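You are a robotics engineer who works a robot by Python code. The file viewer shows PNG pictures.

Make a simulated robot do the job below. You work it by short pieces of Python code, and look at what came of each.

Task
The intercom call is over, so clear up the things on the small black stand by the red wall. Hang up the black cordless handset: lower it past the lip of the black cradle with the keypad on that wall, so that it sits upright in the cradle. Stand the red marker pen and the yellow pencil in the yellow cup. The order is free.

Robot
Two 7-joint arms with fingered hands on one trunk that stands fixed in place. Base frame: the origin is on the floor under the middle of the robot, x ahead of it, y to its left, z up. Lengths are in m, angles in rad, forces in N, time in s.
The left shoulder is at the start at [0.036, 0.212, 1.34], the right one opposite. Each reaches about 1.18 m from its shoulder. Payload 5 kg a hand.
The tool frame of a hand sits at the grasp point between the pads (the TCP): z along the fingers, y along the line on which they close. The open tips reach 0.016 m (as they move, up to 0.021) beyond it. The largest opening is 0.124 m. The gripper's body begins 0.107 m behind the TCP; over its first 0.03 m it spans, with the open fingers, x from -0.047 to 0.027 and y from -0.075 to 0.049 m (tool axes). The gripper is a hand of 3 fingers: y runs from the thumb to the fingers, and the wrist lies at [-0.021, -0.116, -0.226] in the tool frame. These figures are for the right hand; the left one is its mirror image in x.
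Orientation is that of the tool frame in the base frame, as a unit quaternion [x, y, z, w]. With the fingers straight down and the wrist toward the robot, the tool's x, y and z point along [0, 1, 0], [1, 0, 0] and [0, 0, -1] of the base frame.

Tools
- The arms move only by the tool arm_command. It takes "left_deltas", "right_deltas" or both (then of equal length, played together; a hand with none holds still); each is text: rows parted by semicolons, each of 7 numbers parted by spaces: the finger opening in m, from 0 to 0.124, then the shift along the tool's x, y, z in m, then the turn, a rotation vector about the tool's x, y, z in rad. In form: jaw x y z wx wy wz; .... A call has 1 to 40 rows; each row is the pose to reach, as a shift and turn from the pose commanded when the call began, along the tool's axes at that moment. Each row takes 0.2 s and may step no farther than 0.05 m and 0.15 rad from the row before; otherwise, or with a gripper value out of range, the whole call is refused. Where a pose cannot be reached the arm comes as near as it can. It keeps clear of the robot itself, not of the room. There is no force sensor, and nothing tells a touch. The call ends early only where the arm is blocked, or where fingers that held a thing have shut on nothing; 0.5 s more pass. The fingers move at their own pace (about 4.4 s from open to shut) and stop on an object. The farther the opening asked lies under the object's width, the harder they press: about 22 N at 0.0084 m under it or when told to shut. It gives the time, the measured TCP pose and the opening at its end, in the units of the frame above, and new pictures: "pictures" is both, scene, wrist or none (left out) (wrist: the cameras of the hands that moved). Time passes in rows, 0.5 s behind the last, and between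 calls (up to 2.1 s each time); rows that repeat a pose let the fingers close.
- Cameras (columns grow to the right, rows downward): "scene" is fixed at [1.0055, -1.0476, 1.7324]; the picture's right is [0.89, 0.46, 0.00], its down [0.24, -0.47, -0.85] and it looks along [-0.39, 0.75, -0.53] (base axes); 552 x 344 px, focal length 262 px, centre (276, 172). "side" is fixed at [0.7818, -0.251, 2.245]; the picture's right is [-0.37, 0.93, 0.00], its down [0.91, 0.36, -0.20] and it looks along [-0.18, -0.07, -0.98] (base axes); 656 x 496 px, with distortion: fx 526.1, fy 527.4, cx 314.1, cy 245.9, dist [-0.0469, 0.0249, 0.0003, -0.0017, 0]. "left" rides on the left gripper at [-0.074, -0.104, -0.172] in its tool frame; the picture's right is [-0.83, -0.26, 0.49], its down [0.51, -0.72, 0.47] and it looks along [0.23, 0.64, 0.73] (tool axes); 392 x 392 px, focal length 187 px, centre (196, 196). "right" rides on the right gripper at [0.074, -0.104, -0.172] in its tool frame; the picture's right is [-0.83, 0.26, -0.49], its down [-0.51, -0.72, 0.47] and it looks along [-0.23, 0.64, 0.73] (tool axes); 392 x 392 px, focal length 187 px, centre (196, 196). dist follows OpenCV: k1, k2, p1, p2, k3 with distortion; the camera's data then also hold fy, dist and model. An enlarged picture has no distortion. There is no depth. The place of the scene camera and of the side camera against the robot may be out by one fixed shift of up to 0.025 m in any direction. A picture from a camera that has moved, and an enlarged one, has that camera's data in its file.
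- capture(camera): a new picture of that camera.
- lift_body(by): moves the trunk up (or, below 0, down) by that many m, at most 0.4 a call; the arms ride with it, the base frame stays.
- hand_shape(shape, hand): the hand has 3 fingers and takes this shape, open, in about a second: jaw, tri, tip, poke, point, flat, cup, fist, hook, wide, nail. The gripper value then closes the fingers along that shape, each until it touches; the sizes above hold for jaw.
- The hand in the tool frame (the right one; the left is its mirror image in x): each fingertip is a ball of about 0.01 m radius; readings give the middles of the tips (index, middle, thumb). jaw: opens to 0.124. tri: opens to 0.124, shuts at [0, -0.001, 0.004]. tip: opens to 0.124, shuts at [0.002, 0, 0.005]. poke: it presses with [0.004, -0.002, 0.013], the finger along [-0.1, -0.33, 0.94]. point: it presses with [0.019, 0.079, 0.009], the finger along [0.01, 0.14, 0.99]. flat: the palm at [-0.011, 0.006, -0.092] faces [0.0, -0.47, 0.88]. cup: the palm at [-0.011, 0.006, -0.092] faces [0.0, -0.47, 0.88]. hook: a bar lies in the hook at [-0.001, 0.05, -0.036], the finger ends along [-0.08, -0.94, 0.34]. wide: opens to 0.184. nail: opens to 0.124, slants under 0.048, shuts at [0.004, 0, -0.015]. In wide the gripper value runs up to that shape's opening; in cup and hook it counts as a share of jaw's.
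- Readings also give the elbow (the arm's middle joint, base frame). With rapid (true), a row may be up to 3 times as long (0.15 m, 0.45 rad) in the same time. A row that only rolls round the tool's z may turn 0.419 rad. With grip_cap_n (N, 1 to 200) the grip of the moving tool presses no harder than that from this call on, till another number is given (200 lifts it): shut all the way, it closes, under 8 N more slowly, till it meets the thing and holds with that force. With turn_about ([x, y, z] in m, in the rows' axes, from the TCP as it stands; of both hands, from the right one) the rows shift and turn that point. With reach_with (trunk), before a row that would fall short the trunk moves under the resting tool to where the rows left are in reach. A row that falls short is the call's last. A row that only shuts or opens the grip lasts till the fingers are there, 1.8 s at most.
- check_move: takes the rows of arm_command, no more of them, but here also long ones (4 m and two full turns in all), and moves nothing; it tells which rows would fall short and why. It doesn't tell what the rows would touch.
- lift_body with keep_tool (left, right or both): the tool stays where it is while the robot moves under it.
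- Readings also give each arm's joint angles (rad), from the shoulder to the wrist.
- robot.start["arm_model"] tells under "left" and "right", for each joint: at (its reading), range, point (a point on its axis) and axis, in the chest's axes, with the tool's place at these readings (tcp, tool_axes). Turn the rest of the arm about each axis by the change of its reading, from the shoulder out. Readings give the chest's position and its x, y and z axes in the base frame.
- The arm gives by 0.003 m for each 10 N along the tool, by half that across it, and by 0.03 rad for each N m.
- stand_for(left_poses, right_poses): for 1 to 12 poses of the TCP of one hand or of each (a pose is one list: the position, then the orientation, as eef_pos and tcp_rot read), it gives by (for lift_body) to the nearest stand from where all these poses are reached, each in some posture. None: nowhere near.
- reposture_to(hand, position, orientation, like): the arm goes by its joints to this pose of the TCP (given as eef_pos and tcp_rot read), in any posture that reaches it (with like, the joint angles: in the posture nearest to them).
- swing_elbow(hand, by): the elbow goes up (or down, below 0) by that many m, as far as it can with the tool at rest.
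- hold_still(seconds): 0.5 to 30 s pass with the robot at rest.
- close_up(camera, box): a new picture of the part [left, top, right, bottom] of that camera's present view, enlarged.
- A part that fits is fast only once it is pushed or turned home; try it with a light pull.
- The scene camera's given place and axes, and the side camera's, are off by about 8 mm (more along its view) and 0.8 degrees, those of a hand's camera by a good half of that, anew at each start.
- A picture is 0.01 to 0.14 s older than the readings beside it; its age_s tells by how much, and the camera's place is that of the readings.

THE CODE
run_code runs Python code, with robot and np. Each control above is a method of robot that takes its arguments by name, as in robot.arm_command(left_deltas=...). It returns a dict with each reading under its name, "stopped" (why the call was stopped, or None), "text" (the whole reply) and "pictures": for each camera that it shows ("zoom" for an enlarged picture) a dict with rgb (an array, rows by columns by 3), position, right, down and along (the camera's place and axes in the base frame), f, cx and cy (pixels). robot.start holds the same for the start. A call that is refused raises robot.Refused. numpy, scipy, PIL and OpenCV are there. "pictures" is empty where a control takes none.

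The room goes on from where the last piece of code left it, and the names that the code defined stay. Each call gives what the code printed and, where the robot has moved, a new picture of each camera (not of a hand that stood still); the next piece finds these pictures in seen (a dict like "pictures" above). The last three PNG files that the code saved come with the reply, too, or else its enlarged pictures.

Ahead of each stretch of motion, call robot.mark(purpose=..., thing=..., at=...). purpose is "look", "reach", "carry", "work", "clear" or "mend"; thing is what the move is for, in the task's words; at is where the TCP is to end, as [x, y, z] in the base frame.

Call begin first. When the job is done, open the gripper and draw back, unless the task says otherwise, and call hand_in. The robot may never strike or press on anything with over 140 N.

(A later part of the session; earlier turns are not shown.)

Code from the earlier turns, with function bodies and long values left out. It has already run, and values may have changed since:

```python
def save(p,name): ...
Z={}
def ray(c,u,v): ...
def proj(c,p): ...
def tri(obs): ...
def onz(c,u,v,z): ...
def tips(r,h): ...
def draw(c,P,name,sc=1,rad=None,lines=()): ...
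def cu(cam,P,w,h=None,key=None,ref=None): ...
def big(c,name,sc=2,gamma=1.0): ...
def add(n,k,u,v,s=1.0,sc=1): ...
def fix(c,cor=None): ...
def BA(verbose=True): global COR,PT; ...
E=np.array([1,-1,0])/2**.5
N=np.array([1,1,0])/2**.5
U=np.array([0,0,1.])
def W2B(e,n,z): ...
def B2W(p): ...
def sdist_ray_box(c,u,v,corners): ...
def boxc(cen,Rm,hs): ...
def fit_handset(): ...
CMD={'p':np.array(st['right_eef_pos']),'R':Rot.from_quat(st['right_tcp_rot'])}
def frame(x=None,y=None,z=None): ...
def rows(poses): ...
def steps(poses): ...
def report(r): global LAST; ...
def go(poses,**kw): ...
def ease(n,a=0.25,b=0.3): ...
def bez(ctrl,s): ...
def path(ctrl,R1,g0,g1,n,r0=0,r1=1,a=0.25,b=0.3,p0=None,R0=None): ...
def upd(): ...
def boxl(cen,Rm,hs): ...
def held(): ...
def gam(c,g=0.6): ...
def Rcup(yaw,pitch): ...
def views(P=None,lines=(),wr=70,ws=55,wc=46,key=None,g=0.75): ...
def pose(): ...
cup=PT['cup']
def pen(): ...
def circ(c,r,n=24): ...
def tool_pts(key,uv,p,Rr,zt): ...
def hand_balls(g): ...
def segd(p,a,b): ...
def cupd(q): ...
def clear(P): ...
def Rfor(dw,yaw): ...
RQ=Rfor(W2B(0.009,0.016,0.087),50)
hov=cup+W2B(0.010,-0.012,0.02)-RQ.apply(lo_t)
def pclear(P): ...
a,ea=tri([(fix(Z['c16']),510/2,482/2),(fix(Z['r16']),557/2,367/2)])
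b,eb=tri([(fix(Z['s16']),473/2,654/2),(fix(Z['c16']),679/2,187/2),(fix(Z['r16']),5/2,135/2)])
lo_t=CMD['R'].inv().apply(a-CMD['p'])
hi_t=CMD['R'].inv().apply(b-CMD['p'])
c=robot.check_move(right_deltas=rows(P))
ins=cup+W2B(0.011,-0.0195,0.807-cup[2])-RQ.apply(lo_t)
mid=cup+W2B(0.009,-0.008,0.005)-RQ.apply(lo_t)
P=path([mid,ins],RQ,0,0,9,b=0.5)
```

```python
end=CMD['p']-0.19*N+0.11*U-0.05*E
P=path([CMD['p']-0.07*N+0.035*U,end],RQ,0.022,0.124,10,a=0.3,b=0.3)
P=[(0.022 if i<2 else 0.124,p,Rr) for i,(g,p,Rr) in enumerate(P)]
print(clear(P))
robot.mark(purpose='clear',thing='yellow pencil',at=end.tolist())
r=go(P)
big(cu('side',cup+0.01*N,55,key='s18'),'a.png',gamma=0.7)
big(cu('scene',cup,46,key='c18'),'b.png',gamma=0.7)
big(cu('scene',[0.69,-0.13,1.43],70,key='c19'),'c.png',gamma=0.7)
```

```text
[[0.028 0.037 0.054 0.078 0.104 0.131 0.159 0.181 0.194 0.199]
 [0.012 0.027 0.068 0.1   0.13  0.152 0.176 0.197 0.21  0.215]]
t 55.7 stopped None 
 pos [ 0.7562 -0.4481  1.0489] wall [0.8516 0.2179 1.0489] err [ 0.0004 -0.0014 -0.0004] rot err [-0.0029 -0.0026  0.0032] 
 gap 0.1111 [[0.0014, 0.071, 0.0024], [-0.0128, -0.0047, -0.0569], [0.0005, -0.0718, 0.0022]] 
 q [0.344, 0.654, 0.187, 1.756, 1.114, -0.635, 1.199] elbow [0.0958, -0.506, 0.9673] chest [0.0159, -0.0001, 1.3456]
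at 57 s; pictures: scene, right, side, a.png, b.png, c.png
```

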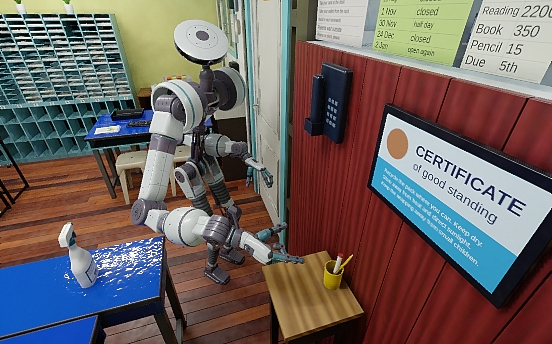

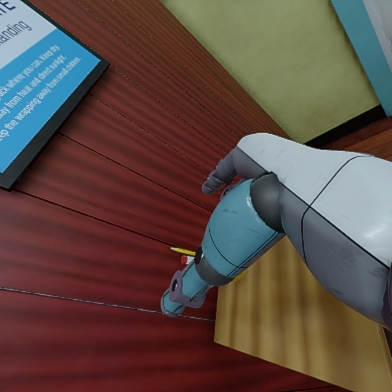

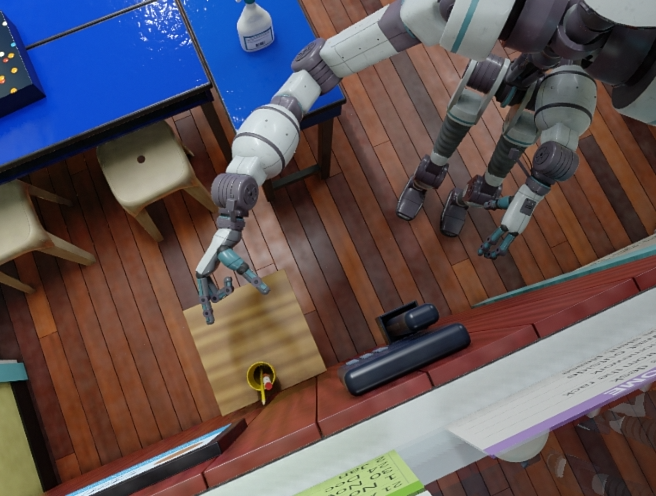

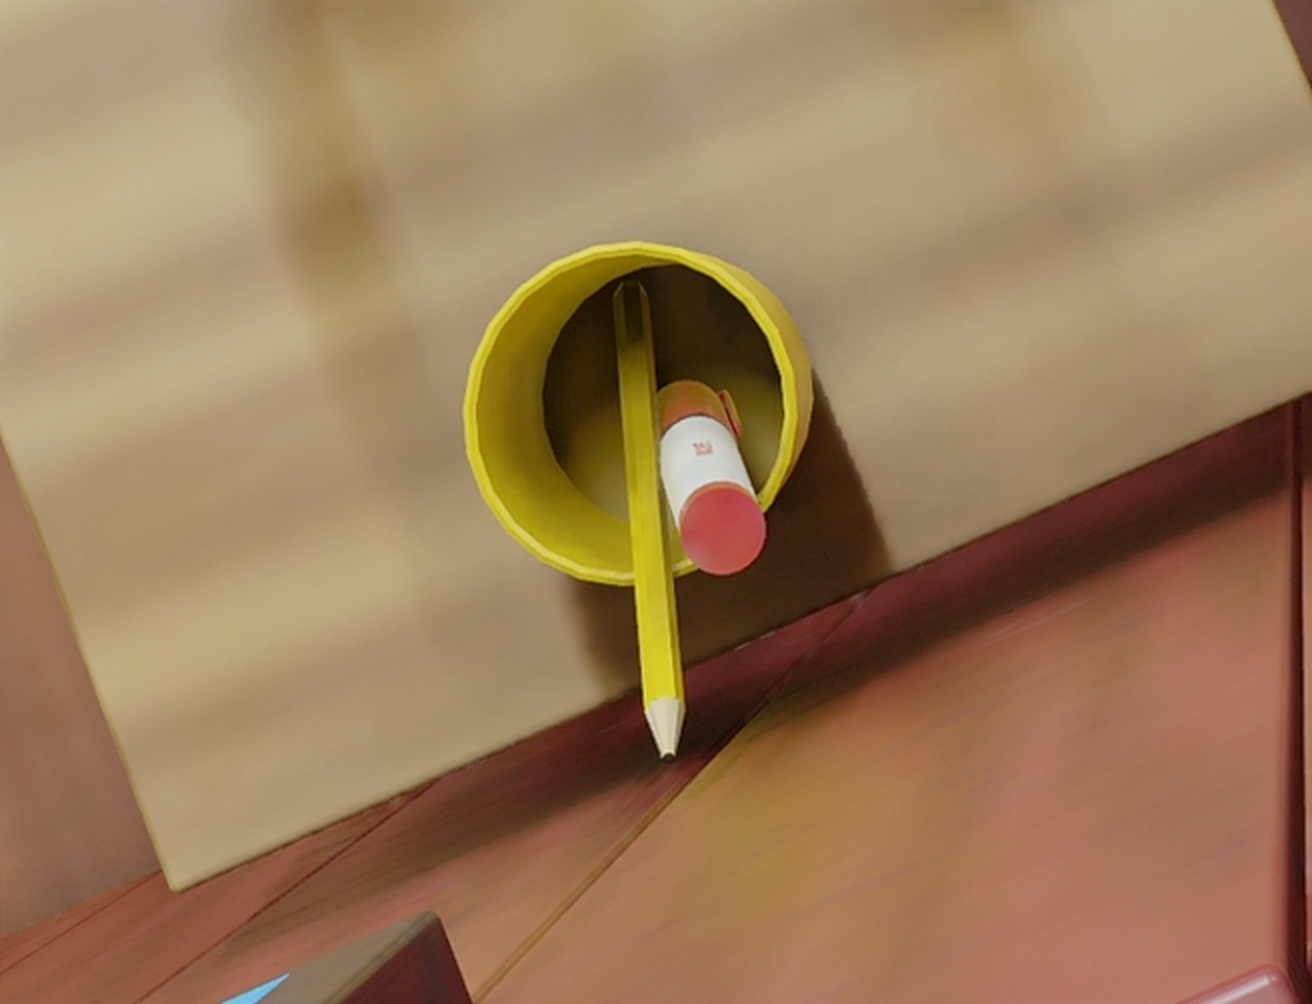

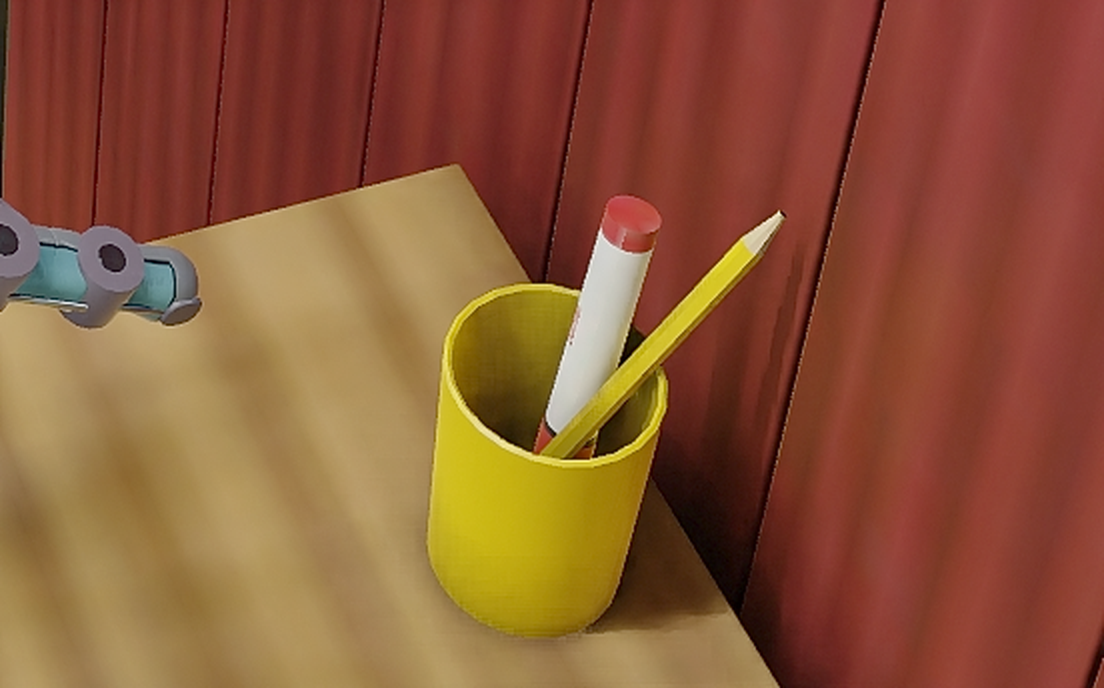

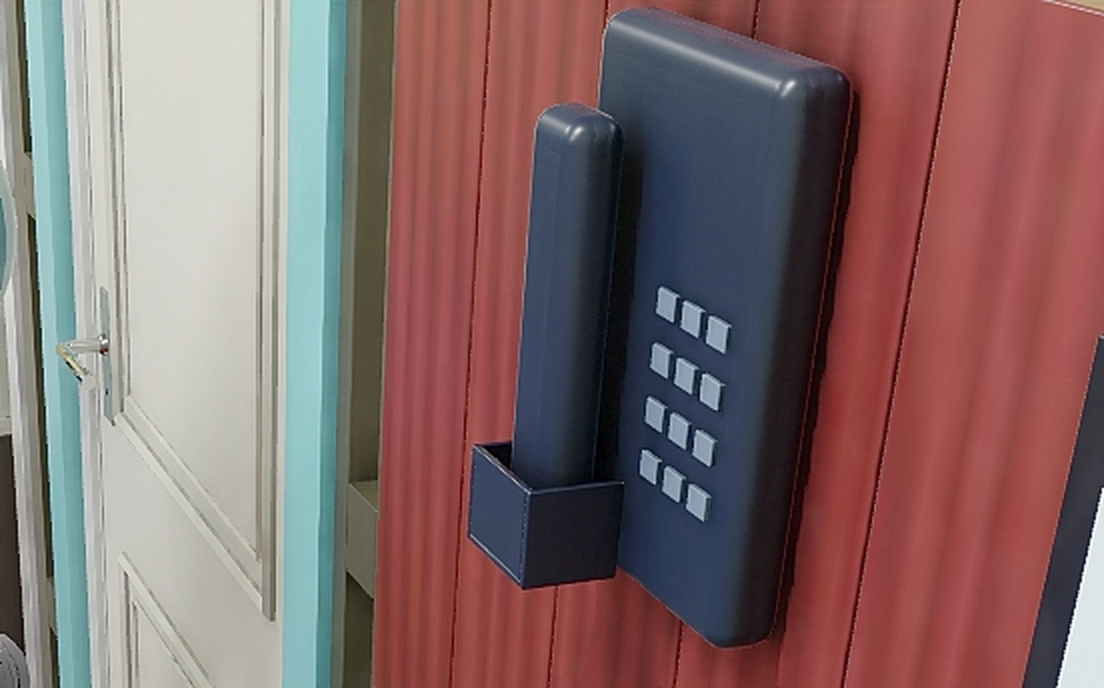

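```python
tp,e=tri([(fix(Z['s18']),668/2,757/2),(fix(Z['c18']),782/2,214/2)])
for z in [0.803,0.806,0.81]:
    q=onz(fix(Z['s18']),631/2,292/2,z);print(z,np.linalg.norm(tp-q),np.degrees(np.arccos((tp-q)[2]/np.linalg.norm(tp-q))))
print('pencil tip',B2W(tp),e)
print('marker top',tri([(fix(Z['s18']),723/2,531/2),(fix(Z['c18']),633/2,214/2)]))
print('cup shift',tri([(fix(Z['s18']),630/2,413/2),(fix(Z['c18']),555/2,375/2)])[0]-cup)
```

```text
0.803 0.17453195719124961 30.710986503912036
0.806 0.17195314108862583 31.217980026407865
0.81 0.16853731893263602 31.91852375361315
pencil tip [0.889  0.4483 0.9531] [[0.1, -0.2], [0.3, -0.0]]
marker top (array([ 0.9031, -0.3191,  0.9379]), [[0.1, -0.2], [0.4, -0.0]])
cup shift [ 0.0001 -0.0004 -0.0003]
at 57 s; pictures: none, as the robot has not moved
```

Request:
hand_in()

```text
Handed in.
```

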